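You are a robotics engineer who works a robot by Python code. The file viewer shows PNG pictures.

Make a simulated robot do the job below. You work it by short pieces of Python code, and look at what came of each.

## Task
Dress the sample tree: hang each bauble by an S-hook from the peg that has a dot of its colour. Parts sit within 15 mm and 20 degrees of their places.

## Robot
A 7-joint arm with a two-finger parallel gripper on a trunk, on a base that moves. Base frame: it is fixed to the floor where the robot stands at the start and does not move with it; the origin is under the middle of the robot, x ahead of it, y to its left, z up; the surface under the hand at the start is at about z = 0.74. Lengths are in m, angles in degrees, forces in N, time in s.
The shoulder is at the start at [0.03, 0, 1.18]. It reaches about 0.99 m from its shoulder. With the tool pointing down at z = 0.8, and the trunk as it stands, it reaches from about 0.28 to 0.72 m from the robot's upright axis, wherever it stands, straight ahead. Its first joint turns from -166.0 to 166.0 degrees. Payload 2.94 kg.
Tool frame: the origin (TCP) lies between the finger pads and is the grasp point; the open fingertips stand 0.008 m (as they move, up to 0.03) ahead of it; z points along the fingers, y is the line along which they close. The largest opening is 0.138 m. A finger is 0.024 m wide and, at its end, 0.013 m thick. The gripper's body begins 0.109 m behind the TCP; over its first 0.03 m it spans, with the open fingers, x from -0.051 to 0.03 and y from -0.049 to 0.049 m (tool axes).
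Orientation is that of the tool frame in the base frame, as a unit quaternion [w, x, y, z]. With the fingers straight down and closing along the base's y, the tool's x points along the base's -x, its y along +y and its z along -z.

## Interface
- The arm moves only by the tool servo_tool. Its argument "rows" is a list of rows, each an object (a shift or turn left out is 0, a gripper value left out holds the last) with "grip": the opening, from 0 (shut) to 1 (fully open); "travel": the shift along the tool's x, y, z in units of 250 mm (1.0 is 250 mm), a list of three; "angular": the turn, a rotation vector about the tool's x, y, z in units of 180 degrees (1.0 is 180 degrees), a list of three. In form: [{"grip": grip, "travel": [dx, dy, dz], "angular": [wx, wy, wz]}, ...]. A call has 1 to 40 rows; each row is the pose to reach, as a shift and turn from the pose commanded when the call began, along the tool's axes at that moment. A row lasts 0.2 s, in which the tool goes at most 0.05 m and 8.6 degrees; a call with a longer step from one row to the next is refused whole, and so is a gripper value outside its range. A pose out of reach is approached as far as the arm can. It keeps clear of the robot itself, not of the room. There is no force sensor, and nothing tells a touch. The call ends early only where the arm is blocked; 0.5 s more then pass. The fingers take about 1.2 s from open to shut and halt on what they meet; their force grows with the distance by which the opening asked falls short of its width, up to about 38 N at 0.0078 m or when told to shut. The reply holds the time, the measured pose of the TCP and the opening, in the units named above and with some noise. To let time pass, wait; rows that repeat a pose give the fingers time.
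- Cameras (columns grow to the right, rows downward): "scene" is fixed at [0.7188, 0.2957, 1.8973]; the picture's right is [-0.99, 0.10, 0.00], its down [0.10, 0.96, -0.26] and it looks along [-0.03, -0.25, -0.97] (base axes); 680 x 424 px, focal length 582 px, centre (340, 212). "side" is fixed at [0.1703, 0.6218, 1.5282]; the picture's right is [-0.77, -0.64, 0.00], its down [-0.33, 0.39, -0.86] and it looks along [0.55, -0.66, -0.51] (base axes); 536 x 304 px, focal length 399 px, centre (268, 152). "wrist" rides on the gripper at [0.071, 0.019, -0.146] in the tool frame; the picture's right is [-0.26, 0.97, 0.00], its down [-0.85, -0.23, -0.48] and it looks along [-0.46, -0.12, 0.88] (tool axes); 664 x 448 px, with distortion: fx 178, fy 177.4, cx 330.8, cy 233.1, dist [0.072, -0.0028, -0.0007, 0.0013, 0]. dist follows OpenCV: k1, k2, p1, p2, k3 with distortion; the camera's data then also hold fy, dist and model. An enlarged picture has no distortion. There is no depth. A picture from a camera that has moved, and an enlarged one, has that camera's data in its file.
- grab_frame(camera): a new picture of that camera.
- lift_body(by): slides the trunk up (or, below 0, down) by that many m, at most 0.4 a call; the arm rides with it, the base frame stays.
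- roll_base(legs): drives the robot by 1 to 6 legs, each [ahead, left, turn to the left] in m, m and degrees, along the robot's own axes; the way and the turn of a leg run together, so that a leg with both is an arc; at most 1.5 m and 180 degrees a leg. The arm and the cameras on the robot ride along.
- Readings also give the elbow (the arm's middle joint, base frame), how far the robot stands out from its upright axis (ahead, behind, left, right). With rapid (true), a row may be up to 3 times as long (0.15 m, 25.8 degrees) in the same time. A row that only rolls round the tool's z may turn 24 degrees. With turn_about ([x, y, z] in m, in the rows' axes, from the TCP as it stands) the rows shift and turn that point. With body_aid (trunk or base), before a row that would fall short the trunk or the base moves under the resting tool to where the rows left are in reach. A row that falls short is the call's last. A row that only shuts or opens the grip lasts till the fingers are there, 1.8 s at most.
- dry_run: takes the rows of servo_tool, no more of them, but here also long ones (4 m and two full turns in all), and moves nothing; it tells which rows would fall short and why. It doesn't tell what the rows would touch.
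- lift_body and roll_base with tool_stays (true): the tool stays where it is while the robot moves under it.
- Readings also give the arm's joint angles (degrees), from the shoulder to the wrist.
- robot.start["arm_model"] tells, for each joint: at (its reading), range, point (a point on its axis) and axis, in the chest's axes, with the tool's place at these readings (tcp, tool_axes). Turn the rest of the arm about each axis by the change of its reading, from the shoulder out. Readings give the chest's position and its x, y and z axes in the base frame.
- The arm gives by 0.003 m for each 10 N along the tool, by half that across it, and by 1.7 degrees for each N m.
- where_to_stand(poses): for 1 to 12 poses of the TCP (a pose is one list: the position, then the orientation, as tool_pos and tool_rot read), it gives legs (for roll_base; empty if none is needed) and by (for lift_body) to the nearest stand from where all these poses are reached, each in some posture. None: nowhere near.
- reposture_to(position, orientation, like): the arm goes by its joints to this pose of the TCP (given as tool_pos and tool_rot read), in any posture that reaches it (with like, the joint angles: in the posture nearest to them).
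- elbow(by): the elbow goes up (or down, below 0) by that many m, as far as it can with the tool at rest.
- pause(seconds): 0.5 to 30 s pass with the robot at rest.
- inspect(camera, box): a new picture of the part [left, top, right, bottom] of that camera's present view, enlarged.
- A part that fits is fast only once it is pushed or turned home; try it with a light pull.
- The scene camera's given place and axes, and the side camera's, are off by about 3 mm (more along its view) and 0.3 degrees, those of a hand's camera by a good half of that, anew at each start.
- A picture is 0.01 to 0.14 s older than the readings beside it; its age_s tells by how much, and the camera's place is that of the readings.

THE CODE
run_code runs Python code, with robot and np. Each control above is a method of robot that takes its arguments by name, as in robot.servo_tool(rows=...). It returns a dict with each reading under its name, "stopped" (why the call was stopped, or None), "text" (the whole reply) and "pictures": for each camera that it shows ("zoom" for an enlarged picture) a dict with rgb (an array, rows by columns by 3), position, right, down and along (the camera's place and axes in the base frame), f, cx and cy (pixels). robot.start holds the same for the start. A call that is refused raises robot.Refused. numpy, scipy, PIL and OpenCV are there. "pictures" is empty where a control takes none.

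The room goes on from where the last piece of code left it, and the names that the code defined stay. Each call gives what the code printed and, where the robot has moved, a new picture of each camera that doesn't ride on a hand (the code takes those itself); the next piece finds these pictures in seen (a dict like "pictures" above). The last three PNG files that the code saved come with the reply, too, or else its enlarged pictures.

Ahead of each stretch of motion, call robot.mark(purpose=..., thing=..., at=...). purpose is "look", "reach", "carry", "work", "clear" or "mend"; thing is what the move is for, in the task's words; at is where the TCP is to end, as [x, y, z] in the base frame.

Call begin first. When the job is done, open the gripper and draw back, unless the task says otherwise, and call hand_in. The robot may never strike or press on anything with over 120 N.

Request:
begin()

```text
The code runs in /workdir/runs/start0.
time: 0.0
tool_pos: [0.4204, 0.099, 1.2488]
tool_rot: [0.0, -0.001, 1.0, 0.0]
width: 0.138
joint angles: [-23.9, 2.9, -9.8, 95.6, 0.5, 81.5, 14.0]
elbow: [0.0768, 0.0158, 1.5377]
trunk travel left (down, up): [-0.4, 0.054]
robot x, y, heading: [0.0037, 0.0004, 0.2]
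stands out: [0.471, 0.283, 0.283, 0.283]
chest position: [0.0003, 0.0006, 1.1795]
chest axes: [[1.0, 0.0, 0.0], [0.0, 1.0, 0.0], [0.0, 0.0, 1.0]]
at 0 s; pictures: scene, side
```

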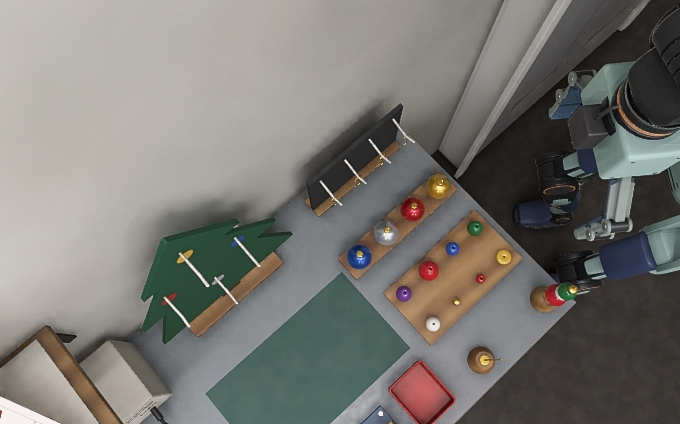

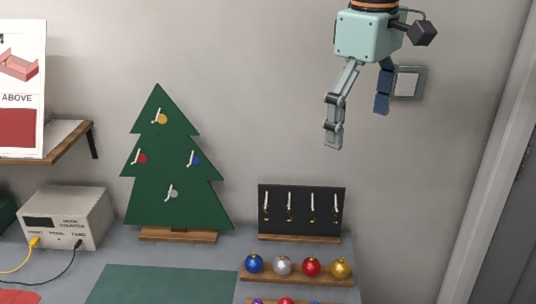

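```python
from PIL import Image
import json
print({k:v for k,v in robot.start.items() if k not in('pictures',)})
def save(p,name):
    Image.fromarray(np.asarray(p['rgb']).astype(np.uint8)).save(name)
def cam(p): return {k:v for k,v in p.items() if k!='rgb'}
for k,v in robot.start['pictures'].items(): print(k,cam(v),v['rgb'].shape)
z1=robot.inspect(camera='side',box=[245,170,365,290])['pictures']['zoom'];save(z1,'z1.png');print(cam(z1),z1['rgb'].shape)
z2=robot.inspect(camera='side',box=[110,80,250,250])['pictures']['zoom'];save(z2,'z2.png')
z3=robot.inspect(camera='scene',box=[295,95,465,285])['pictures']['zoom'];save(z3,'z3.png')
```

```text
{'stopped': None, 'text': 'time: 0.0\ntool_pos: [0.4204, 0.099, 1.2488]\ntool_rot: [0.0, -0.001, 1.0, 0.0]\nwidth: 0.138\njoint angles: [-23.9, 2.9, -9.8, 95.6, 0.5, 81.5, 14.0]\nelbow: [0.0768, 0.0158, 1.5377]\ntrunk travel left (down, up): [-0.4, 0.054]\nrobot x, y, heading: [0.0037, 0.0004, 0.2]\nstands out: [0.471, 0.283, 0.283, 0.283]\nchest position: [0.0003, 0.0006, 1.1795]\nchest axes: [[1.0, 0.0, 0.0], [0.0, 1.0, 0.0], [0.0, 0.0, 1.0]]', 'time': 0.0, 'tool_pos': [0.4204, 0.099, 1.2488], 'tool_rot': [0.0, -0.001, 1.0, 0.0], 'width': 0.138, 'joint angles': [-23.9, 2.9, -9.8, 95.6, 0.5, 81.5, 14.0], 'elbow': [0.0768, 0.0158, 1.5377], 'trunk travel left (down, up)': [-0.4, 0.054], 'robot x, y, heading': [0.0037, 0.0004, 0.2], 'stands out': [0.471, 0.283, 0.283, 0.283], 'chest position': [0.0003, 0.0006, 1.1795], 'chest axes': [[1.0, 0.0, 0.0], [0.0, 1.0, 0.0], [0.0, 0.0, 1.0]], 'arm_model': {'at': [-23.87, 2.89, -9.78, 95.64, 0.49, 81.52, 14.02], 'range': [[-164.0, 164.0], [-84.0, 118.0], [-147.0, 147.0], [2.0, 147.0], [-164.0, 164.0], [-115.0, 115.0], [-172.0, 172.0]], 'point': [[0.03, 0.0, -0.14], [0.03, 0.0, 0.0], [0.035,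 0.0022, 0.1079], [0.0797, 0.0156, 0.3578], [0.192, 0.044, 0.3751], [0.4204, 0.1011, 0.34], [0.4204, 0.1011, 0.27]], 'axis': [[0.0, 0.0, -1.0], [-0.4046, 0.9145, 0.0], [0.0461, 0.0204, 0.9987], [-0.2436, 0.9698, -0.0086], [0.9596, 0.2397, -0.1475], [-0.2424, 0.9702, -0.0001], [0.0, -0.0001, -1.0]], 'slides': [False, False, False, False, False, False, False], 'tcp': [0.4204, 0.1011, 0.068], 'tool_axes': [[-1.0, -0.0001, 0.0], [-0.0001, 1.0, -0.0001], [0.0, -0.0001, -1.0]]}}
scene {'position': array([0.7188, 0.2957, 1.8973]), 'right': array([-0.9945,  0.1045,  0.    ]), 'down': array([ 0.101 ,  0.9614, -0.256 ]), 'along': array([-0.0268, -0.2546, -0.9667]), 'f': 582.5, 'cx': 340.0, 'cy': 212.0, 'age_s': 0.066} (424, 680, 3)
wrist {'position': array([0.3489, 0.1191, 1.395 ]), 'right': array([ 0.2621,  0.965 , -0.001 ]), 'down': array([ 0.8491, -0.2301,  0.4755]), 'along': array([ 0.4587, -0.1256, -0.8797]), 'f': 178.0, 'cx': 330.8, 'cy': 233.1, 'fy': 177.4, 'dist': array([ 0.072 , -0.0028, -0.0007,  0.0013,  0.    ]), 'model': 'radial', 'age_s': 0.016} (448, 664, 3)
side {'position': array([0.1703, 0.6218, 1.5282]), 'right': array([-0.7665, -0.6422,  0.    ]), 'down': array([-0.3274,  0.3907, -0.8603]), 'along': array([ 0.5525, -0.6594, -0.5098]), 'f': 398.9, 'cx': 268.0, 'cy': 152.0, 'age_s': 0.063} (304, 536, 3)
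{'position': array([0.1703, 0.6218, 1.5282]), 'right': array([-0.7665, -0.6422,  0.    ]), 'down': array([-0.3274,  0.3907, -0.8603]), 'along': array([ 0.5525, -0.6594, -0.5098]), 'f': 1010.5, 'cx': 174.3, 'cy': -45.6, 'age_s': 0.063} (304, 536, 3)
at 0 s; pictures: z1.png, z2.png, z3.png
```

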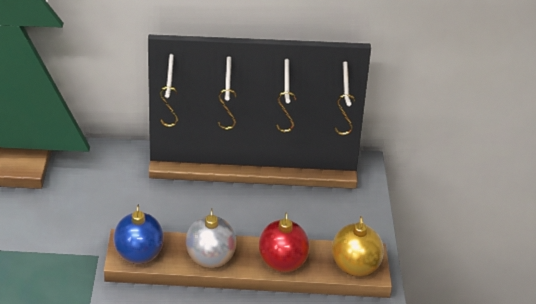

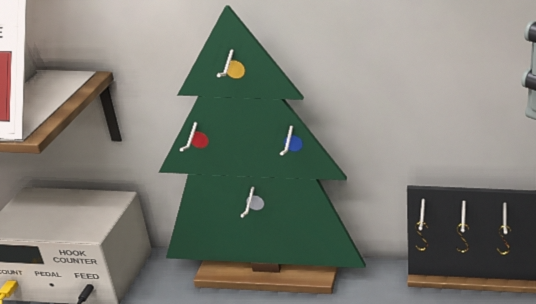

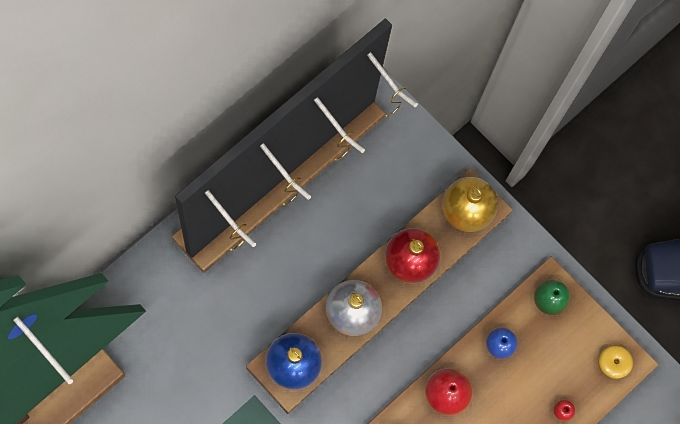

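```python
Z={}
def zoom(name,camera,box):
    p=robot.inspect(camera=camera,box=box)['pictures']['zoom'];Z[name]=p;save(p,name+'.png');return p
zoom('a1','side',[255,188,305,228])
zoom('a2','side',[300,188,350,228])
save(robot.start['pictures']['wrist'],'w0.png')
for k in Z: print(k,cam(Z[k]))
```

```text
a1 {'position': array([0.1703, 0.6218, 1.5282]), 'right': array([-0.7665, -0.6422,  0.    ]), 'down': array([-0.3274,  0.3907, -0.8603]), 'along': array([ 0.5525, -0.6594, -0.5098]), 'f': 3031.5, 'cx': 176.8, 'cy': -273.6, 'age_s': 0.063}
a2 {'position': array([0.1703, 0.6218, 1.5282]), 'right': array([-0.7665, -0.6422,  0.    ]), 'down': array([-0.3274,  0.3907, -0.8603]), 'along': array([ 0.5525, -0.6594, -0.5098]), 'f': 3031.5, 'cx': -165.2, 'cy': -273.6, 'age_s': 0.063}
at 0 s; pictures: a1.png, a2.png, w0.png
```

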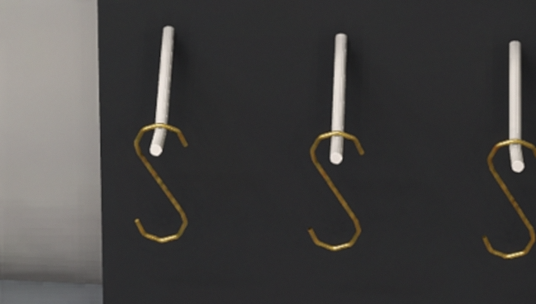

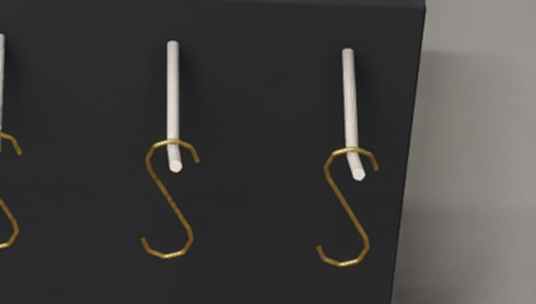

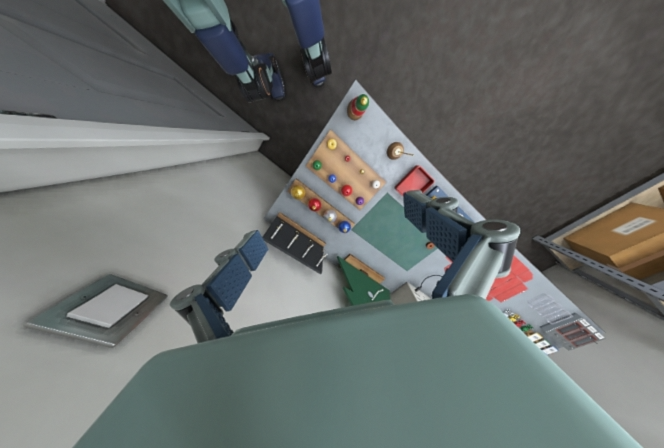

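```python
zoom('b1','side',[238,245,298,285])
zoom('b2','side',[298,245,358,285])
zoom('b3','scene',[335,205,415,280])
```

```text
at 0 s; pictures: b1.png, b2.png, b3.png
```

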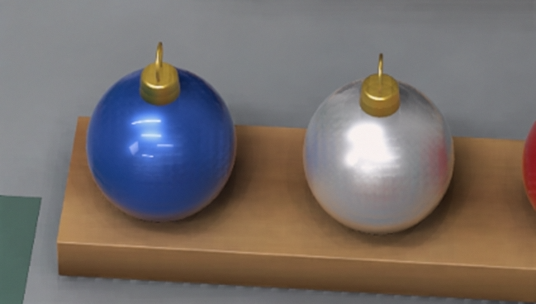

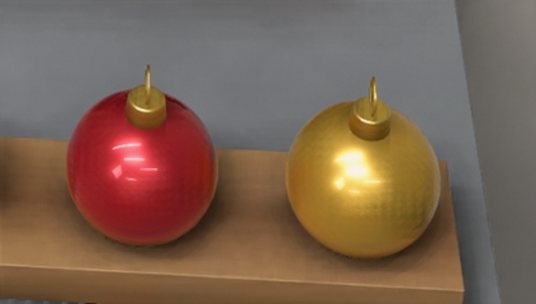

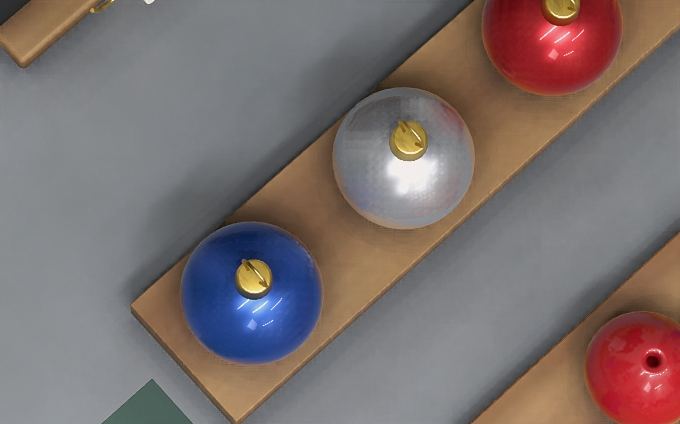

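```python
zoom('b4','scene',[385,165,465,230])
zoom('c1','scene',[305,145,385,220])
zoom('c2','scene',[355,105,435,180])
```

```text
at 0 s; pictures: b4.png, c1.png, c2.png
```

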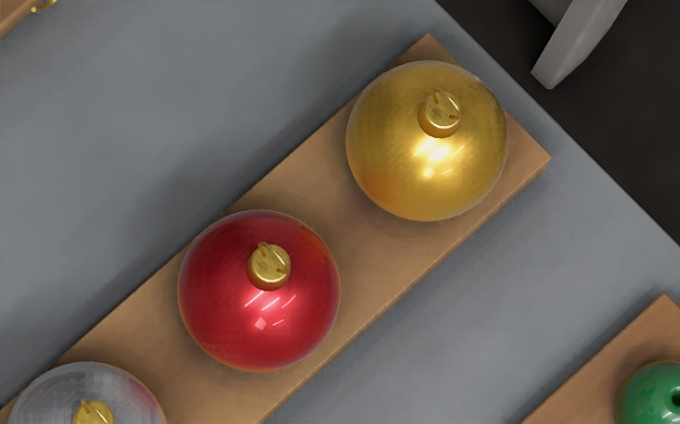

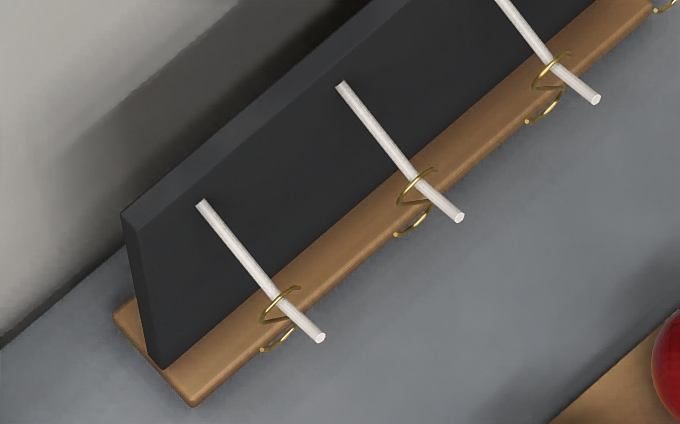

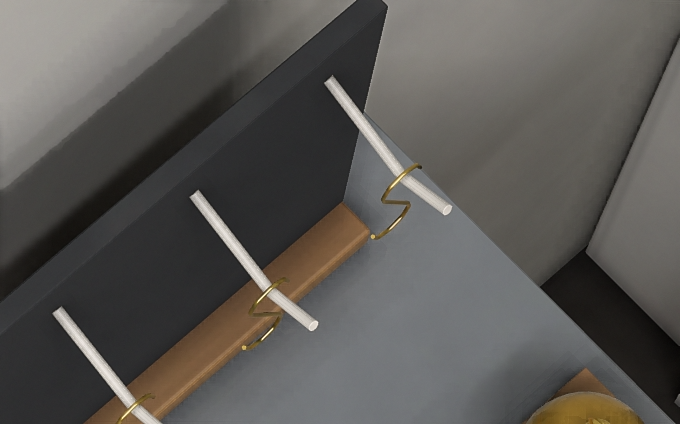

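```python
zoom('t1','scene',[150,225,280,340])
zoom('t2','side',[120,100,210,170])
zoom('t3','side',[130,145,220,210])
```

```text
at 0 s; pictures: t1.png, t2.png, t3.png
```

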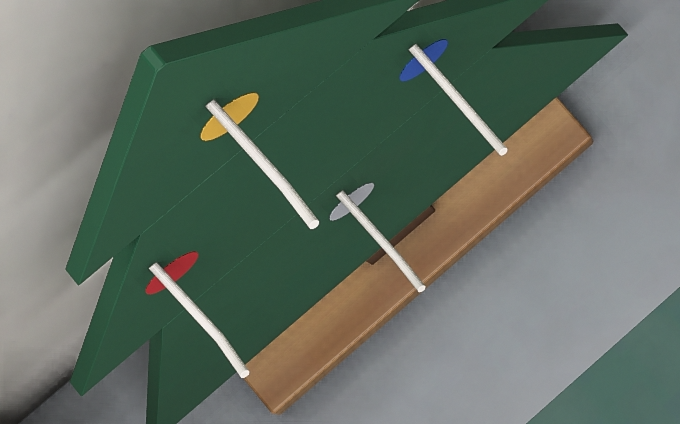

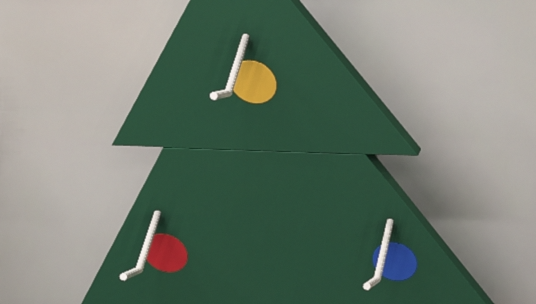

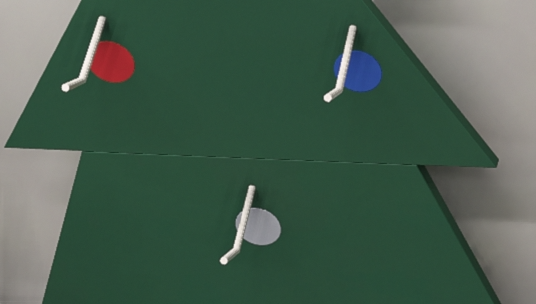

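```python
np.set_printoptions(precision=4,suppress=True,linewidth=150)
def ray(p,u,v):
    d=np.array(p['along'])+np.array(p['right'])*(u-p['cx'])/p['f']+np.array(p['down'])*(v-p['cy'])/p['f']
    return np.array(p['position'],float),d/np.linalg.norm(d)
def tri(*obs):
    A=np.zeros((3,3));b=np.zeros(3);R=[]
    for n,u,v in obs:
        o,d=ray(Z[n] if isinstance(n,str) else n,u,v);M=np.eye(3)-np.outer(d,d);A+=M;b+=M@o;R.append((o,M))
    x=np.linalg.solve(A,b);return x,[round(1000*np.linalg.norm(M@(x-o)),1) for o,M in R]
def proj(p,x):
    if isinstance(p,str):p=Z[p]
    d=np.array(x)-p['position'];z=d@p['along']
    return np.array([p['cx']+p['f']*(d@p['right'])/z,p['cy']+p['f']*(d@p['down'])/z])
P={}
def T(name,*obs):
    x,e=tri(*obs);P[name]=x;print(name,x,e)
T('r1root',('a1',168,29),('c1',201,203))
T('r1tip',('a1',156,151),('c1',321,339))
T('r2root',('a1',341,36),('c1',340,85))
T('r2tip',('a1',336,158),('c1',460,217))
T('r3root',('a2',173,44),('c2',195,194))
T('r3tip',('a2',176,167),('c2',314,326))
T('r4root',('a2',348,51),('c2',329,79))
T('r4tip',('a2',359,175),('c2',447,210))
T('h1end_up',('a1',185,146),('c1',298,288))
T('h1end_lo',('a1',137,221),('c1',262,350))
T('h2end_up',('a1',362,153),('c1',435,170))
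T('h2end_lo',('a1',310,231),('c1',396,235))
T('h3end_up',('a2',198,161),('c2',287,280))
T('h3end_lo',('a2',143,239),('c2',244,348))
T('h4end_up',('a2',376,169),('c2',420,167))
T('h4end_lo',('a2',319,247),('c2',373,237))
T('Yroot',('t2',245,36),('t1',211,104))
T('Ytip',('t2',214,96),('t1',314,224))
T('Rroot',('t2',157,213),('t1',154,267))
T('Rtip',('t2',123,277),('t1',244,374))
T('Broot',('t2',390,221),('t1',414,48))
T('Btip',('t2',366,287),('t1',503,152))
T('Sroot',('t3',252,188),('t1',341,195))
T('Stip',('t3',224,261),('t1',421,289))
T('bB',('b1',162,143),('b3',252,292))
T('bS',('b1',379,155),('b3',403,158))
T('bR',('b2',142,167),('b4',259,290))
T('bY',('b2',363,177),('b4',427,141))
T('cB',('b1',160,76),('b3',254,275))
T('cS',('b1',380,88),('b3',409,138))
T('cR',('b2',147,99),('b4',270,263))
T('cY',('b2',371,111),('b4',442,108))
```

```text
r1root [ 0.7197 -0.0281  0.9016] [np.float64(0.7), np.float64(0.7)]
r1tip [0.6862 0.018  0.8934] [np.float64(0.8), np.float64(0.8)]
r2root [ 0.6714 -0.0632  0.9015] [np.float64(1.0), np.float64(1.0)]
r2tip [ 0.6379 -0.0174  0.8936] [np.float64(0.6), np.float64(0.6)]
r3root [ 0.6228 -0.0985  0.9012] [np.float64(0.8), np.float64(0.8)]
r3tip [ 0.5893 -0.0523  0.8933] [np.float64(0.8), np.float64(0.8)]
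r4root [ 0.5745 -0.1339  0.9011] [np.float64(0.8), np.float64(0.8)]
r4tip [ 0.541  -0.0876  0.8931] [np.float64(0.9), np.float64(0.9)]
h1end_up [ 0.6914 -0.0034  0.8798] [np.float64(0.7), np.float64(0.7)]
h1end_lo [0.7045 0.0068 0.8464] [np.float64(0.8), np.float64(0.8)]
h2end_up [ 0.6428 -0.0386  0.8801] [np.float64(0.9), np.float64(0.9)]
h2end_lo [ 0.656  -0.0284  0.8456] [np.float64(0.7), np.float64(0.7)]
h3end_up [ 0.5943 -0.0738  0.88  ] [np.float64(0.9), np.float64(0.9)]
h3end_lo [ 0.6076 -0.0637  0.8453] [np.float64(0.9), np.float64(0.9)]
h4end_up [ 0.5457 -0.1084  0.8804] [np.float64(0.8), np.float64(0.8)]
h4end_lo [ 0.559  -0.0988  0.8454] [np.float64(1.0), np.float64(1.0)]
Yroot [0.9134 0.1299 1.1406] [np.float64(0.5), np.float64(0.5)]
Ytip [0.8804 0.1754 1.1325] [np.float64(0.5), np.float64(0.5)]
Rroot [0.9676 0.1697 1.0279] [np.float64(0.5), np.float64(0.5)]
Rtip [0.9351 0.2153 1.0198] [np.float64(0.4), np.float64(0.4)]
Broot [0.8579 0.0903 1.0281] [np.float64(0.7), np.float64(0.7)]
Btip [0.8254 0.1362 1.0195] [np.float64(0.4), np.float64(0.4)]
Sroot [0.9121 0.1302 0.9215] [np.float64(0.7), np.float64(0.7)]
Stip [0.8797 0.1757 0.9132] [np.float64(0.6), np.float64(0.6)]
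bB [0.6591 0.0936 0.7755] [np.float64(0.4), np.float64(0.4)]
bS [0.6011 0.0517 0.7753] [np.float64(0.7), np.float64(0.7)]
bR [0.5428 0.0097 0.7754] [np.float64(0.5), np.float64(0.5)]
bY [ 0.4847 -0.032   0.7764] [np.float64(0.7), np.float64(0.7)]
cB [0.6594 0.0933 0.8056] [np.float64(0.4), np.float64(0.4)]
cS [0.6014 0.0516 0.8054] [np.float64(0.6), np.float64(0.6)]
cR [0.5431 0.0095 0.8057] [np.float64(0.6), np.float64(0.6)]
cY [ 0.485  -0.033   0.8054] [np.float64(0.3), np.float64(0.3)]
at 0 s; pictures: none, as the robot has not moved
```

```python
th=np.radians(36.0)
U=np.array([np.sin(th),-np.cos(th),0]);V=np.array([np.cos(th),np.sin(th),0]);ZZ=np.array([0,0,1.])
Wm=np.array([U,V,ZZ])   # base->work (a,l,z)
def W(x): return Wm@np.array(x)
def B(w): return Wm.T@np.array(w)
for k,v in P.items(): print(k,W(v)*1000)
def onplane(n,u,v,axis,val):
    o,d=ray(Z[n] if isinstance(n,str) else n,u,v);o=W(o);d=W(d);t=(val-o[axis])/d[axis];return o+t*d
def big(name,box,k=4,out=None,grid=10):
    from PIL import ImageDraw
    im=Image.fromarray(np.asarray(Z[name]['rgb']).astype(np.uint8)).crop(box);im=im.resize((im.width*k,im.height*k),Image.BICUBIC)
    d=ImageDraw.Draw(im)
    for x in range((box[0]//grid+1)*grid,box[2],grid):
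        d.line([((x-box[0])*k,0),((x-box[0])*k,6)],fill=(0,255,255))
        if x%(2*grid)==0:d.text(((x-box[0])*k-8,8),str(x),fill=(0,255,255))
    for y in range((box[1]//grid+1)*grid,box[3],grid):
        d.line([(0,(y-box[1])*k),(6,(y-box[1])*k)],fill=(0,255,255))
        if y%(2*grid)==0:d.text((8,(y-box[1])*k-5),str(y),fill=(0,255,255))
    im.save(out or name+'_big.png')
big('a1',(280,110,400,270),5)
big('b1',(120,25,200,115),8)
big('b3',(215,240,295,315),8)
```

```text
r1root [445.7855 565.6976 901.6353]
r1tip [388.7686 565.7281 893.3967]
r2root [445.7909 505.9992 901.5455]
r2tip [388.9836 505.8406 893.6399]
r3root [445.82   445.9762 901.1995]
r3tip [388.7087 446.0002 893.3273]
r4root [446.0623 386.0989 901.0963]
r4tip [388.8951 386.1856 893.1068]
h1end_up [409.1352 557.3407 879.8082]
h1end_lo [408.6256 573.9559 846.4424]
h2end_up [409.0453 497.404  880.0843]
h2end_lo [408.5267 514.0365 845.5678]
h3end_up [409.0401 437.3964 879.9511]
h3end_lo [408.6404 454.0934 845.3152]
h4end_up [408.4278 377.748  880.3848]
h4end_lo [408.4649 394.1392 845.373 ]
Yroot [ 431.7771  815.2657 1140.6311]
Ytip [ 375.5882  815.3806 1132.4588]
Rroot [ 431.4387  882.502  1027.8605]
Rtip [ 375.502   883.08   1019.7521]
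Broot [ 431.1611  747.1056 1028.1099]
Btip [ 374.9879  747.8157 1019.5168]
Sroot [430.7649 814.4628 921.4696]
Stip [374.9578 814.9842 913.2155]
bB [311.7233 588.2424 775.5426]
bS [311.5176 516.7242 775.301 ]
bR [311.1923 444.825  775.4266]
bY [310.7895 373.334  776.4289]
cB [312.0968 588.3414 805.5801]
cS [311.7804 516.8964 805.4056]
cR [311.5735 444.9346 805.7444]
cY [311.818  372.9537 805.3583]
at 0 s; pictures: a1_big.png, b1_big.png, b3_big.png
```

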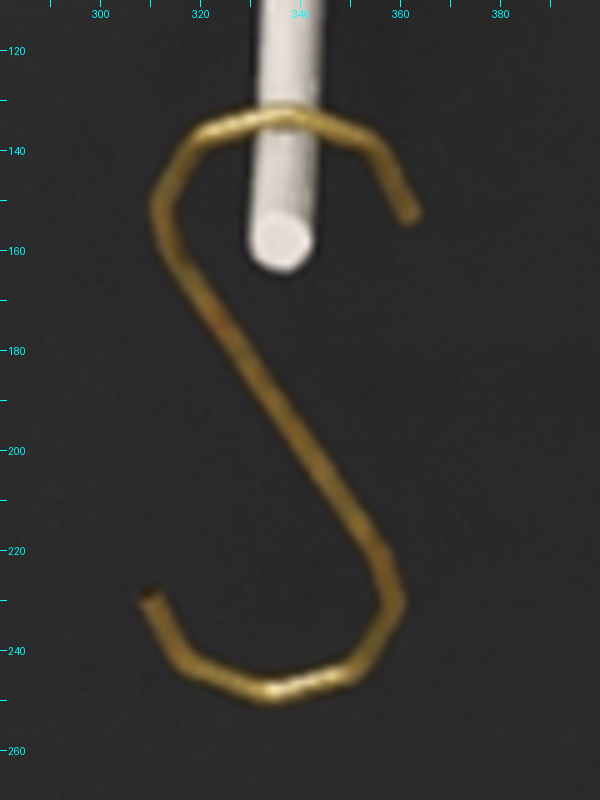

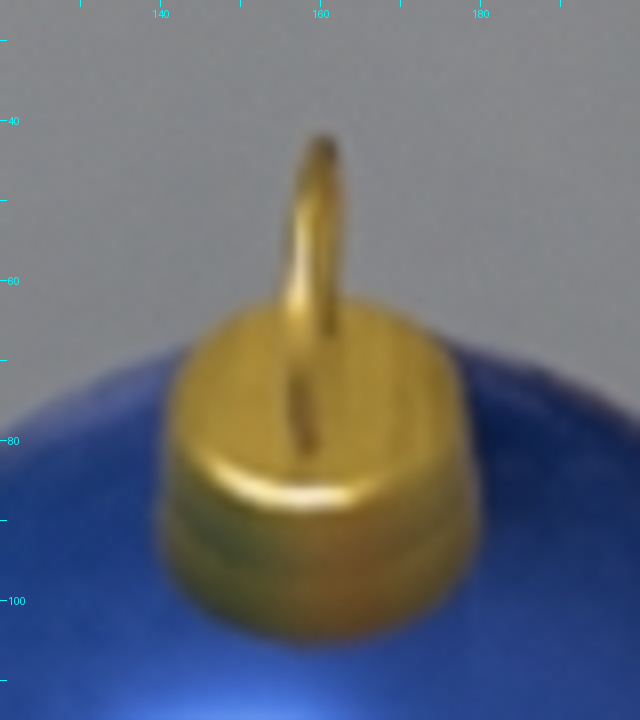

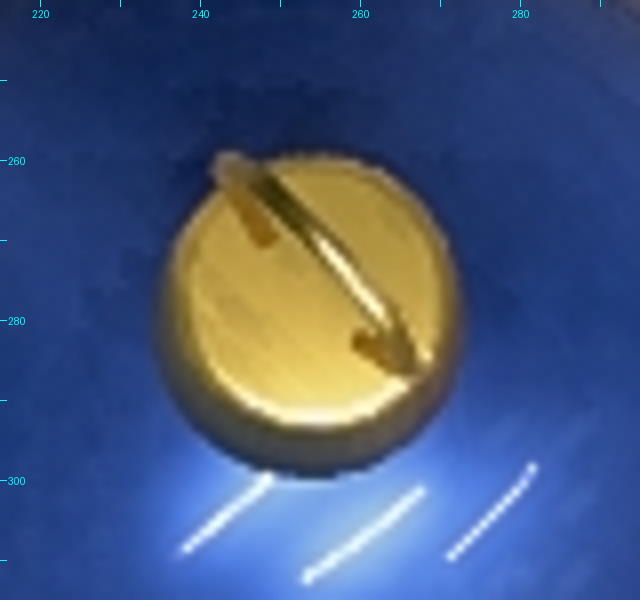

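```python
pts=[(362,153),(355,138.5),(337,133),(320,137),(312,151),(315,161),(356,221),(359,230.5),(351,244.5),(334,248.5),(317,243),(310,229.5)]
H=np.array([onplane('a1',u,v,0,0.4088) for u,v in pts])*1000
print(H); print(np.linalg.norm(np.diff(H,axis=0),axis=1))
print('cap',onplane('b1',160,75.5,0,0.312)*1000, onplane('b1',141,75.5,0,0.312)*1000,onplane('b1',178,75.5,0,0.312)*1000)
print('ringtop',onplane('b1',160.5,41,0,0.312)*1000)
for uv in [(242,259),(267.5,287.5),(248,270),(260,283)]: print(onplane('b3',*uv,2,0.810)*1000,onplane('b3',*uv,2,0.8056)*1000)
print('ball r', onplane('b3',181,292,2,0.7755)*1000,onplane('b3',323,292,2,0.7755)*1000)
zoom('g1','side',[310,40,420,160])
zoom('g2','scene',[520,50,680,260])
zoom('g3','wrist',[160,170,540,360])
```

```text
[[408.8    496.5837 880.6855]
 [408.8    499.1328 886.7525]
 [408.8    505.2592 888.7634]
 [408.8    510.9437 886.7473]
 [408.8    513.5059 880.6107]
 [408.8    512.3909 876.3673]
 [408.8    497.7184 850.9943]
 [408.8    496.562  846.8527]
 [408.8    499.1263 840.4687]
 [408.8    504.9374 838.3387]
 [408.8    510.8645 840.451 ]
 [408.8    513.4148 846.318 ]]
[ 6.5808  6.4479  6.0314  6.65    4.3874 29.3099  4.3001  6.8797  6.1891  6.2923  6.3973]
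cap [312.     587.9713 806.0731] [312.     594.1953 805.6418] [312.     582.0818 806.4813]
ringtop [312.     587.5301 821.3911]
[318.1774 588.6777 810.    ] [318.7233 588.0033 805.6   ]
[305.3034 588.8793 810.    ] [305.7972 588.2057 805.6   ]
[314.0637 589.7131 810.    ] [314.593  589.0429 805.6   ]
[308.1109 589.7123 810.    ] [308.6161 589.0421 805.6   ]
ball r [328.0045 606.8668 775.5   ] [295.1879 570.4184 775.5   ]
at 0 s; pictures: g1.png, g2.png, g3.png
```

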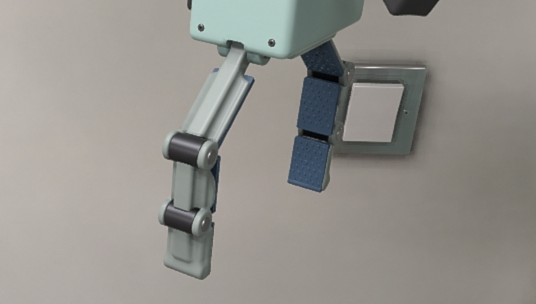

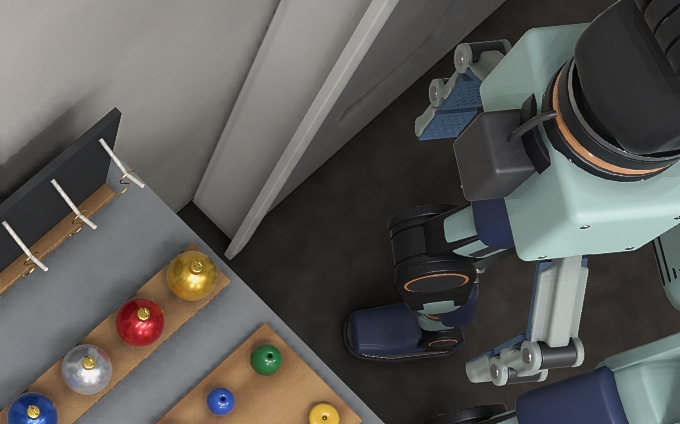

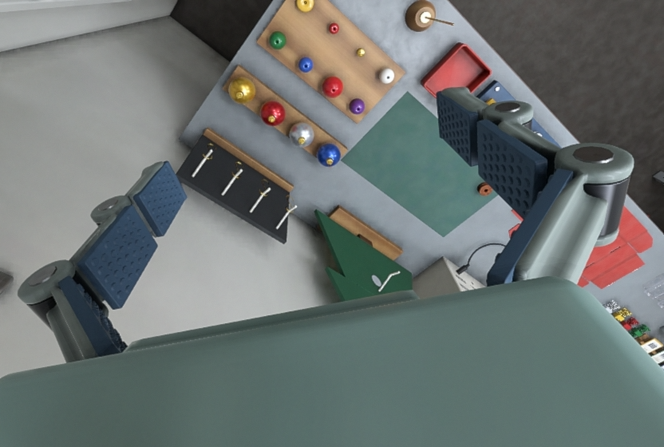

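```python
import cv2
from scipy.spatial.transform import Rotation as Rot
def ray(p,u,v):
    if 'dist' in p and p['dist'] is not None:
        K=np.array([[p['f'],0,p['cx']],[0,p.get('fy',p['f']),p['cy']],[0,0,1]])
        xn,yn=cv2.undistortPoints(np.array([[[u,v]]],float),K,np.array(p['dist'],float))[0,0]
    else: xn,yn=(u-p['cx'])/p['f'],(v-p['cy'])/p.get('fy',p['f'])
    d=np.array(p['along'])+np.array(p['right'])*xn+np.array(p['down'])*yn
    return np.array(p['position'],float),d/np.linalg.norm(d)
w0=robot.start['pictures']['wrist'];s0=robot.start['pictures']['scene']
print(cam(Z['g3']))
for nm,uv,z in [('corner',(357,80),.74),('far corner',(604,338),.74),('shelf foot',(535,238),0),('shelf',(664,175),0),('floor tr',(660,3),0),('floor t',(450,3),0),('floor t2',(340,3),0),('footL',(318,86),0),('footR',(278,98),0)]:
    print(nm,onplane(w0,*uv,2,z))
print('corner',onplane(s0,578,300,2,.74),onplane(s0,455,424,2,.74),onplane(s0,420,145,2,.74))
print('spindle',onplane(s0,481,360,2,.75),'stack',onplane(s0,543,299,2,.74))
print('side cam',W([0.1703,0.6218,1.5282]),'scene',W([0.7188,0.2957,1.8973]))
def Rw(p,tilt=0,yaw=0):
    p=np.radians(p);z=np.array([np.cos(p),0,-np.sin(p)]);y=np.array([0,1.,0]);R=np.array([np.cross(y,z),y,z]).T
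    return Rot.from_euler('z',yaw,degrees=True).as_matrix()@Rot.from_rotvec([-np.radians(tilt),0,0]).as_matrix()@R
def quat(Rwork):
    q=Rot.from_matrix(Wm.T@Rwork).as_quat();return [q[3],q[0],q[1],q[2]]
def pose(c,Rk,d=0.023): return list(B(np.array(c)-Rk[:,2]*d))+quat(Rk)
print(Rw(40,30)@[0,0,-1])
poses=[pose([.409,.566,.88],Rw(40)),pose([.409,.386,.88],Rw(40)),pose([.312,.60,.845],Rw(40,30)),pose([.312,.385,.845],Rw(40,30)),pose([.395,.815,1.13],Rw(40)),pose([.395,.883,1.02],Rw(40)),pose([.395,.815,.90],Rw(40)),pose([.30,.815,1.15],Rw(40))]
r=robot.where_to_stand(poses=[[float(x) for x in p] for p in poses]);print(r)
```

```text
{'position': array([0.3489, 0.1191, 1.395 ]), 'right': array([ 0.2621,  0.965 , -0.001 ]), 'down': array([ 0.8491, -0.2301,  0.4755]), 'along': array([ 0.4587, -0.1256, -0.8797]), 'f': 333.4, 'cx': 303.1, 'cy': 166.7, 'age_s': 0.016}
corner [-0.0351  0.3279  0.74  ]
far corner [-0.0096  2.0378  0.74  ]
shelf foot [-0.3337  2.1811  0.    ]
shelf [-1.0153  2.2587  0.    ]
floor tr [-1.2039  1.2485  0.    ]
floor t [-0.6684  0.4721  0.    ]
floor t2 [-0.3431  0.0434  0.    ]
footL [-0.0338  0.1366  0.    ]
footR [ 0.1656 -0.0201  0.    ]
corner [-0.0374  0.3211  0.74  ] [-0.0388  0.6651  0.74  ] [0.4067 0.3259 0.74  ]
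spindle [0.0117 0.5475 0.75  ] stack [0.0102 0.371  0.74  ]
side cam [-0.4029  0.5033  1.5282] scene [0.1833 0.7553 1.8973]
[-0.766   0.3214  0.5567]
{'stopped': None, 'text': 'legs: [[0.3, 0.525, 0.0]]\nby: -0.1', 'legs': [[0.3, 0.525, 0.0]], 'by': -0.1, 'pictures': {}}
at 0 s; pictures: scene, side
```

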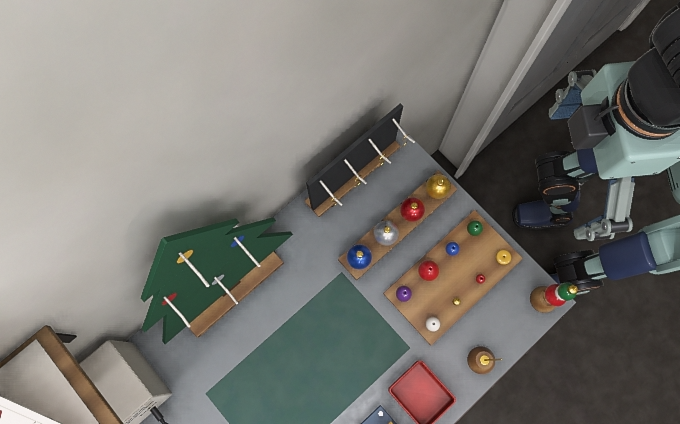

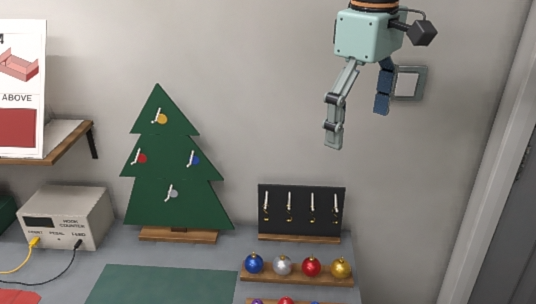

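```python
AM=robot.start['arm_model'];q0=np.array(AM['at']);RNG=np.array(AM['range'])
def fk(q):
    T=np.eye(4);pts=[]
    for i in range(7):
        ax=np.array(AM['axis'][i]);ax/=np.linalg.norm(ax);p=np.array(AM['point'][i]);R=Rot.from_rotvec(ax*np.radians(q[i]-q0[i])).as_matrix()
        pts.append((T@np.r_[p,1])[:3]);Ti=np.eye(4);Ti[:3,:3]=R;Ti[:3,3]=p-R@p;T=T@Ti
    return (T@np.r_[AM['tcp'],1])[:3],T[:3,:3]@np.array(AM['tool_axes']).T,pts
from scipy.optimize import least_squares
from scipy.spatial.transform import Slerp
def ik(p,R,qs):
    def f(q):
        x,Rr,_=fk(q);return np.r_[(x-p)*1000,Rot.from_matrix(Rr@R.T).as_rotvec()*300,(q-qs)*0.01]
    s=least_squares(f,np.clip(qs,RNG[:,0]+1e-3,RNG[:,1]-1e-3),bounds=(RNG[:,0],RNG[:,1]));return s.x,np.linalg.norm(s.fun[:6])
def sim(stand,p):
    keys=[([.409,.506,.88],Rw(p)),([.312,.51,.847],Rw(p,30)),([.312,.51,.93],Rw(p)),([.395,.815,.90],Rw(p)),([.409,.566,.88],Rw(p)),([.312,.58,.847],Rw(p,30)),([.395,.747,1.01],Rw(p)),([.409,.446,.88],Rw(p)),([.312,.44,.847],Rw(p,30)),([.395,.883,1.01],Rw(p)),([.409,.386,.88],Rw(p)),([.312,.365,.847],Rw(p,30)),([.30,.815,1.15],Rw(p)),([.395,.815,1.12],Rw(p))]
    q=q0.copy();x,R,_=fk(q)
    for c,Rk in keys:
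        xt=np.array(c)-Rk[:,2]*.023-np.array(stand);sl=Slerp([0,1],Rot.from_matrix([R,Rk]))
        for s in np.linspace(0,1,7)[1:]: q,e=ik(x+(xt-x)*s,sl(s).as_matrix(),q)
        x,R=xt,Rk;print(np.round(q).astype(int),round(e,1),np.round(fk(q)[2][3]+stand,2))
for st,p in [((-.40,.58,1.18),50),((-.40,.58,.93),50)]:
    print(st,p);sim(st,p)
```

```text
(-0.4, 0.58, 1.18) 50
[ 11  59   7  77   9   4 -18] 0.0 [-0.05  0.52  1.33]
[-33  65 -37  99  28 -12 -16] 0.0 [-0.07  0.74  1.31]
[ 16  43  11 102   3  -4 -14] 0.0 [-0.11  0.51  1.42]
[-38  65 -29  69  22  15  13] 0.0 [-0.09  0.78  1.31]
[  2  59   1  78  10   3 -11] 0.0 [-0.04  0.57  1.34]
[-46  70 -45  97  27  -4  -2] 0.0 [-0.11  0.81  1.28]
[-35  51 -32  76  30  21  -3] 0.0 [-0.11  0.74  1.38]
[ 18  61   9  74  23   7 -39] 0.0 [-0.05  0.48  1.33]
[-11  59 -18  99  36 -21 -43] 0.0 [-0.05  0.63  1.34]
[-52  68 -58  59  50  37   7] 0.0 [-0.14  0.83  1.3 ]
[ 13  63  -9  69  65  19 -72] 0.0 [-0.04  0.5   1.31]
[ 23  59  15  97  41 -32 -78] 0.0 [-0.07  0.46  1.34]
[   4   35   46   85  116  -47 -115] 0.0 [-0.14  0.59  1.46]
[  -1   51   44   62  115  -50 -126] 0.0 [-0.08  0.61  1.39]
(-0.4, 0.58, 0.93) 50
[  3  39  -7  70  16  32 -18] 0.0 [-0.12  0.56  1.19]
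[-41  37 -49 100  -6  13   3] 0.0 [-0.18  0.71  1.2 ]
[ -4  21 -15  91  23  30 -24] 0.0 [-0.21  0.58  1.25]
[-37  46 -29  59  10  41  17] 0.0 [-0.14  0.73  1.16]
[ -8  39 -15  72  19  31 -14] 0.0 [-0.12  0.6   1.19]
[-51  41 -54  98  -3  18   8] 0.0 [-0.19  0.76  1.19]
[-32  42 -35  50  18  54   7] 0.0 [-0.14  0.7   1.18]
[  2  42 -19  67  35  37 -34] 0.0 [-0.11  0.56  1.18]
[-32  36 -48 101  17   9 -26] 0.0 [-0.16  0.68  1.21]
[-32  61 -49  11  29  74  23] 4.0 [-0.08  0.73  1.08]
[  4  47 -29  62  48  44 -44] 0.0 [-0.09  0.55  1.16]
[-19  35 -41  99  36   8 -52] 0.0 [-0.15  0.63  1.21]
[-47  40 -64  36  34  77  10] 0.0 [-0.18  0.74  1.19]
[-28  53 -57  11  40  78  15] 25.7 [-0.09  0.69  1.13]
at 0 s; pictures: none, as the robot has not moved
```

```python
for st,p in [((-.38,.70,.98),50),((-.38,.72,1.0),53)]:
    print(st,p);sim(st,p)
```

```text
(-0.38, 0.7, 0.98) 50
[ 18  43  -2  72  27  29 -38] 0.0 [-0.09  0.62  1.22]
[-18  35 -35 106  18  -1 -33] 0.0 [-0.12  0.75  1.26]
[ 19  25  -4  93  34  28 -48] 0.0 [-0.18  0.64  1.29]
[-29  38 -27  81  19  25  -1] 0.0 [-0.13  0.81  1.24]
[  9  40  -7  77  29  26 -34] 0.0 [-0.1   0.66  1.23]
[-35  39 -47 107  18   2 -23] 0.0 [-0.14  0.82  1.25]
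[-29  34 -39  72  30  41 -13] 0.0 [-0.14  0.79  1.26]
[ 13  48 -21  65  50  40 -53] 0.0 [-0.07  0.62  1.2 ]
[  2  34 -20 102  43  -2 -69] 0.0 [-0.12  0.68  1.26]
[-47  45 -58  64  39  48  -3] 0.0 [-0.15  0.88  1.22]
[ 13  56 -35  55  64  50 -58] 0.0 [-0.05  0.61  1.16]
[ 19  36  -9  96  65   0 -99] 0.0 [-0.12  0.62  1.25]
[-59  28 -73  71  32  59  -8] 0.0 [-0.23  0.84  1.29]
[-37  43 -62  49  43  65  -7] 0.0 [-0.13  0.83  1.23]
(-0.38, 0.72, 1.0) 53
[ 18  47  -3  67  26  34 -37] 0.0 [-0.08  0.63  1.22]
[-15  38 -35 103  16   1 -31] 0.0 [-0.11  0.77  1.26]
[ 20  29  -5  89  32  31 -47] 0.0 [-0.16  0.65  1.3 ]
[-25  40 -24  79  19  28  -3] 0.0 [-0.11  0.81  1.26]
[ 10  44  -7  73  28  30 -34] 0.0 [-0.08  0.67  1.24]
[-31  41 -45 105  16   4 -22] 0.0 [-0.12  0.83  1.26]
[-24  35 -35  71  28  43 -14] 0.0 [-0.13  0.79  1.28]
[ 16  52 -20  58  45  43 -50] 0.0 [-0.06  0.63  1.19]
[  0  38 -25  99  38   1 -62] 0.0 [-0.1   0.7   1.26]
[-42  45 -52  64  36  49  -4] 0.0 [-0.13  0.88  1.24]
[ 18  61 -32  46  58  53 -53] 0.0 [-0.04  0.6   1.15]
[ 12  41 -20  92  59   5 -89] 0.0 [-0.1   0.65  1.25]
[-54  28 -68  71  31  60  -9] 0.0 [-0.22  0.85  1.31]
[-33  43 -59  48  42  66  -8] 0.0 [-0.12  0.84  1.25]
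at 0 s; pictures: none, as the robot has not moved
```

```python
def mark(p,t,w): robot.mark(purpose=p,thing=t,at=[float(x) for x in B(w)])
mark('reach','S-hook',[0.03,0.78,1.05])
r=robot.roll_base(legs=[[-0.272,0.313,-54.0],[-0.019,0.53,0.0]]);print(r['text'])
print(W(r['chest position']),W(r['tool_pos']))
```

```text
time: 8.2
tool_pos: [0.6643, 0.4189, 1.2475]
tool_rot: [0.0, 0.469, 0.883, 0.0]
width: 0.138
joint angles: [-23.9, 2.9, -9.8, 95.6, 0.5, 81.5, 14.0]
elbow: [0.4033, 0.6534, 1.5382]
trunk travel left (down, up): [-0.4, 0.054]
robot x, y, heading: [0.3439, 0.7093, -56.0]
stands out: [0.471, 0.283, 0.283, 0.283]
chest position: [0.3442, 0.7108, 1.1798]
chest axes: [[0.5594, -0.8289, 0.0002], [0.8289, 0.5594, -0.0001], [-0.0001, 0.0003, 1.0]]
[-0.3727  0.6963  1.1798] [0.0516 0.7837 1.2475]
at 8 s; pictures: scene, side
```

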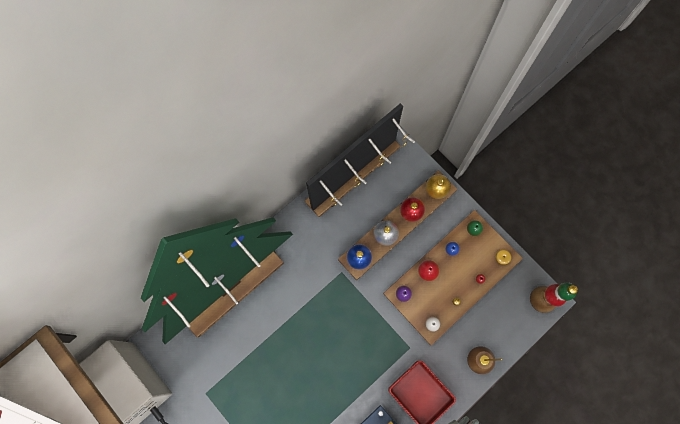

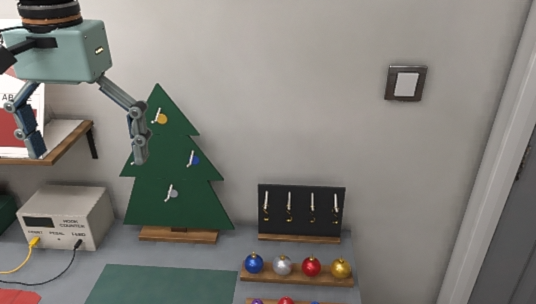

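```python
mark('reach','S-hook',[0.052,0.784,1.05])
r=robot.lift_body(by=-0.2);print(r['text'])
for i in range(5):
    g=robot.grab_frame(camera='wrist');print([k for k in g if k!='pictures'] if i==0 else '',g.get('tool_pos'),g.get('tool_rot'),g['pictures']['wrist']['position'],g['pictures']['wrist']['along'])
save(g['pictures']['wrist'],'w1.png');Z['w1']=g['pictures']['wrist']
```

```text
time: 11.2
tool_pos: [0.6627, 0.4184, 1.0487]
tool_rot: [0.0, 0.469, 0.883, 0.0]
width: 0.138
joint angles: [-24.2, 2.9, -10.1, 95.8, 0.5, 81.3, 14.0]
elbow: [0.4011, 0.651, 1.339]
trunk travel left (down, up): [-0.2, 0.254]
robot x, y, heading: [0.344, 0.7094, -56.0]
stands out: [0.472, 0.283, 0.283, 0.283]
chest position: [0.3439, 0.711, 0.9824]
chest axes: [[0.5594, -0.8289, 0.0], [0.8289, 0.5594, 0.0], [0.0001, 0.0, 1.0]]
['stopped', 'text', 'taken'] None None [0.638  0.4876 1.1957] [ 0.1529 -0.4513 -0.8792]
 None None [0.638  0.4876 1.1957] [ 0.1529 -0.4513 -0.8792]
 None None [0.638  0.4876 1.1957] [ 0.1529 -0.4513 -0.8792]
 None None [0.638  0.4876 1.1957] [ 0.1529 -0.4513 -0.8792]
 None None [0.638  0.4876 1.1957] [ 0.1529 -0.4513 -0.8792]
at 11 s; pictures: scene, side, w1.png
```

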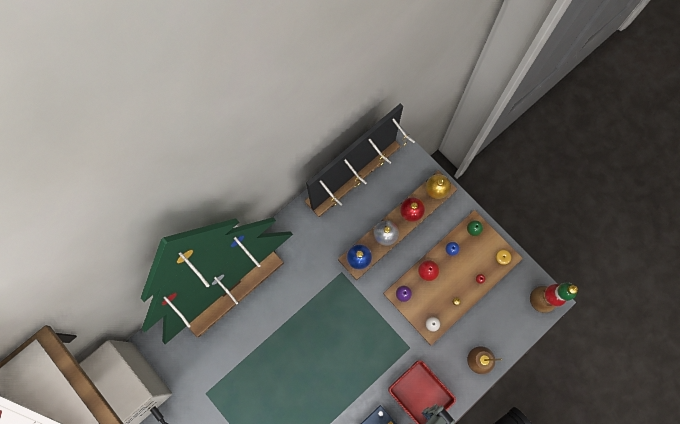

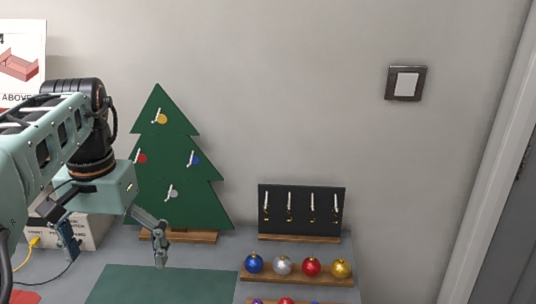

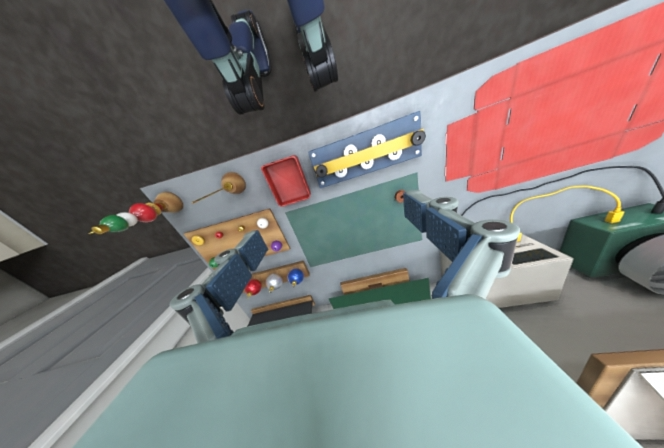

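```python
print('spindle tip',W(tri((Z['w1'],193,200),(s0,501,358))[0]),'stack top',W(tri((Z['w1'],90,231),(s0,575,289))[0]))
D=0.023; PITCH=50
def rq(q): return Rot.from_quat([q[1],q[2],q[3],q[0]]).as_matrix()
def meas(r):
    R=Wm@rq(r['tool_rot']);return W(r['tool_pos'])+R[:,2]*D,R
CMD={'g':None,'R':None,'w':0.138}
CMD['g'],CMD['R']=meas(r)
def plan(wps,smooth=0.44,om=36):
    # wps: (grasp point, R, opening, speed)
    dt=0.02;g,R,w=CMD['g'],CMD['R'],CMD['w'];G=[g];Q=[np.zeros(3)];Ww=[w];R0=R
    for g2,R2,w2,v in wps:
        g2=np.array(g2,float);R2=R if R2 is None else R2;w2=w if w2 is None else w2
        rv=Rot.from_matrix(R.T@R2).as_rotvec()
        t=max(np.linalg.norm((g2-R2[:,2]*D)-(g-R[:,2]*D))/v,np.linalg.norm(g2-g)/v,np.degrees(np.linalg.norm(rv))/om,abs(w2-w)/0.1,dt);n=int(np.ceil(t/dt))
        for s in np.arange(1,n+1)/n:
            G.append(g+(g2-g)*s);Q.append(Rot.from_matrix(R0.T@R@Rot.from_rotvec(rv*s).as_matrix()).as_rotvec());Ww.append(w+(w2-w)*s)
        g,R,w=g2,R2,w2
    X=np.c_[np.array(G),np.array(Q),np.array(Ww)];k=max(1,int(round(smooth/dt)))
    X=np.r_[np.repeat(X[:1],k-1,0),X,np.repeat(X[-1:],k-1,0)];X=np.array([np.convolve(X[:,i],np.ones(k)/k,'valid') for i in range(7)]).T
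    n=int(np.ceil((len(X)-1)/10));idx=np.arange(1,n+1)/n*(len(X)-1)
    X=np.array([np.interp(idx,np.arange(len(X)),X[:,i]) for i in range(7)]).T
    p0=CMD['g']-R0[:,2]*D;rows=[]
    for x in X:
        Rr=R0@Rot.from_rotvec(x[3:6]).as_matrix();p=x[:3]-Rr[:,2]*D
        rows.append({'grip':float(np.clip(x[6]/0.138,0,1)),'travel':[float(a) for a in R0.T@(p-p0)/0.25],'angular':[float(a) for a in x[3:6]/np.pi]})
    return rows,(g,R,w),X
LOG=[]
def report(r):
    g,R=meas(r);print('t',r['time'],'stopped',r['stopped'],'G',g*1000,'err',(g-CMD['g'])*1000,'rot err',np.degrees(Rot.from_matrix(R@CMD['R'].T).as_rotvec()),'w',r['width'],'q',r['joint angles'],'chest z',r['chest position'][2])
def go(wps,**k):
    global r
    rows,end,X=plan(wps,**k);r=robot.servo_tool(rows=rows);CMD['g'],CMD['R'],CMD['w']=end;report(r)
    LOG.append((r,dict(CMD)))
    if r['stopped'] or 'short' in r['text']: print(r['text'])
    return r
def grip(w):
    global r
    r=robot.servo_tool(rows=[{'grip':w/0.138}]);CMD['w']=w;report(r);LOG.append((r,dict(CMD)));return r
R0w=Rw(PITCH);ZT=R0w[:,2]
def tcp(g,R=None): return np.array(g)-(R0w if R is None else R)[:,2]*D
HK={1:np.array([.4088,.5650,.8805]),2:np.array([.4088,.5051,.8805]),3:np.array([.4088,.4451,.8803]),4:np.array([.4086,.3853,.8803])}
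wp=[(HK[2]-0.05*ZT,R0w,0.040,0.2)]
rows,_,_=plan(wp);print(len(rows),robot.dry_run(rows=rows)['text'])
mark('reach','S-hook',tcp(HK[2]))
go(wp)
Z['w2']=robot.grab_frame(camera='wrist')['pictures']['wrist'];save(Z['w2'],'w2.png')
zoom('w2z','wrist',[260,130,410,280]);zoom('s2z','scene',[320,140,420,230]);
```

```text
spindle tip [0.0097 0.5438 0.8853] stack top [0.0091 0.3733 0.9073]
14 every row is in reach
t 14.9 stopped None G [373.7563 505.3963 917.0016] err [-2.9044  0.2963 -1.8006] rot err [ 0.0141 -0.08   -0.2162] w 0.0396 q [14.4, 33.9, -5.0, 81.4, 31.4, 30.0, -42.0] chest z 0.9824
at 15 s; pictures: scene, side, w2.png, w2z.png, s2z.png
```

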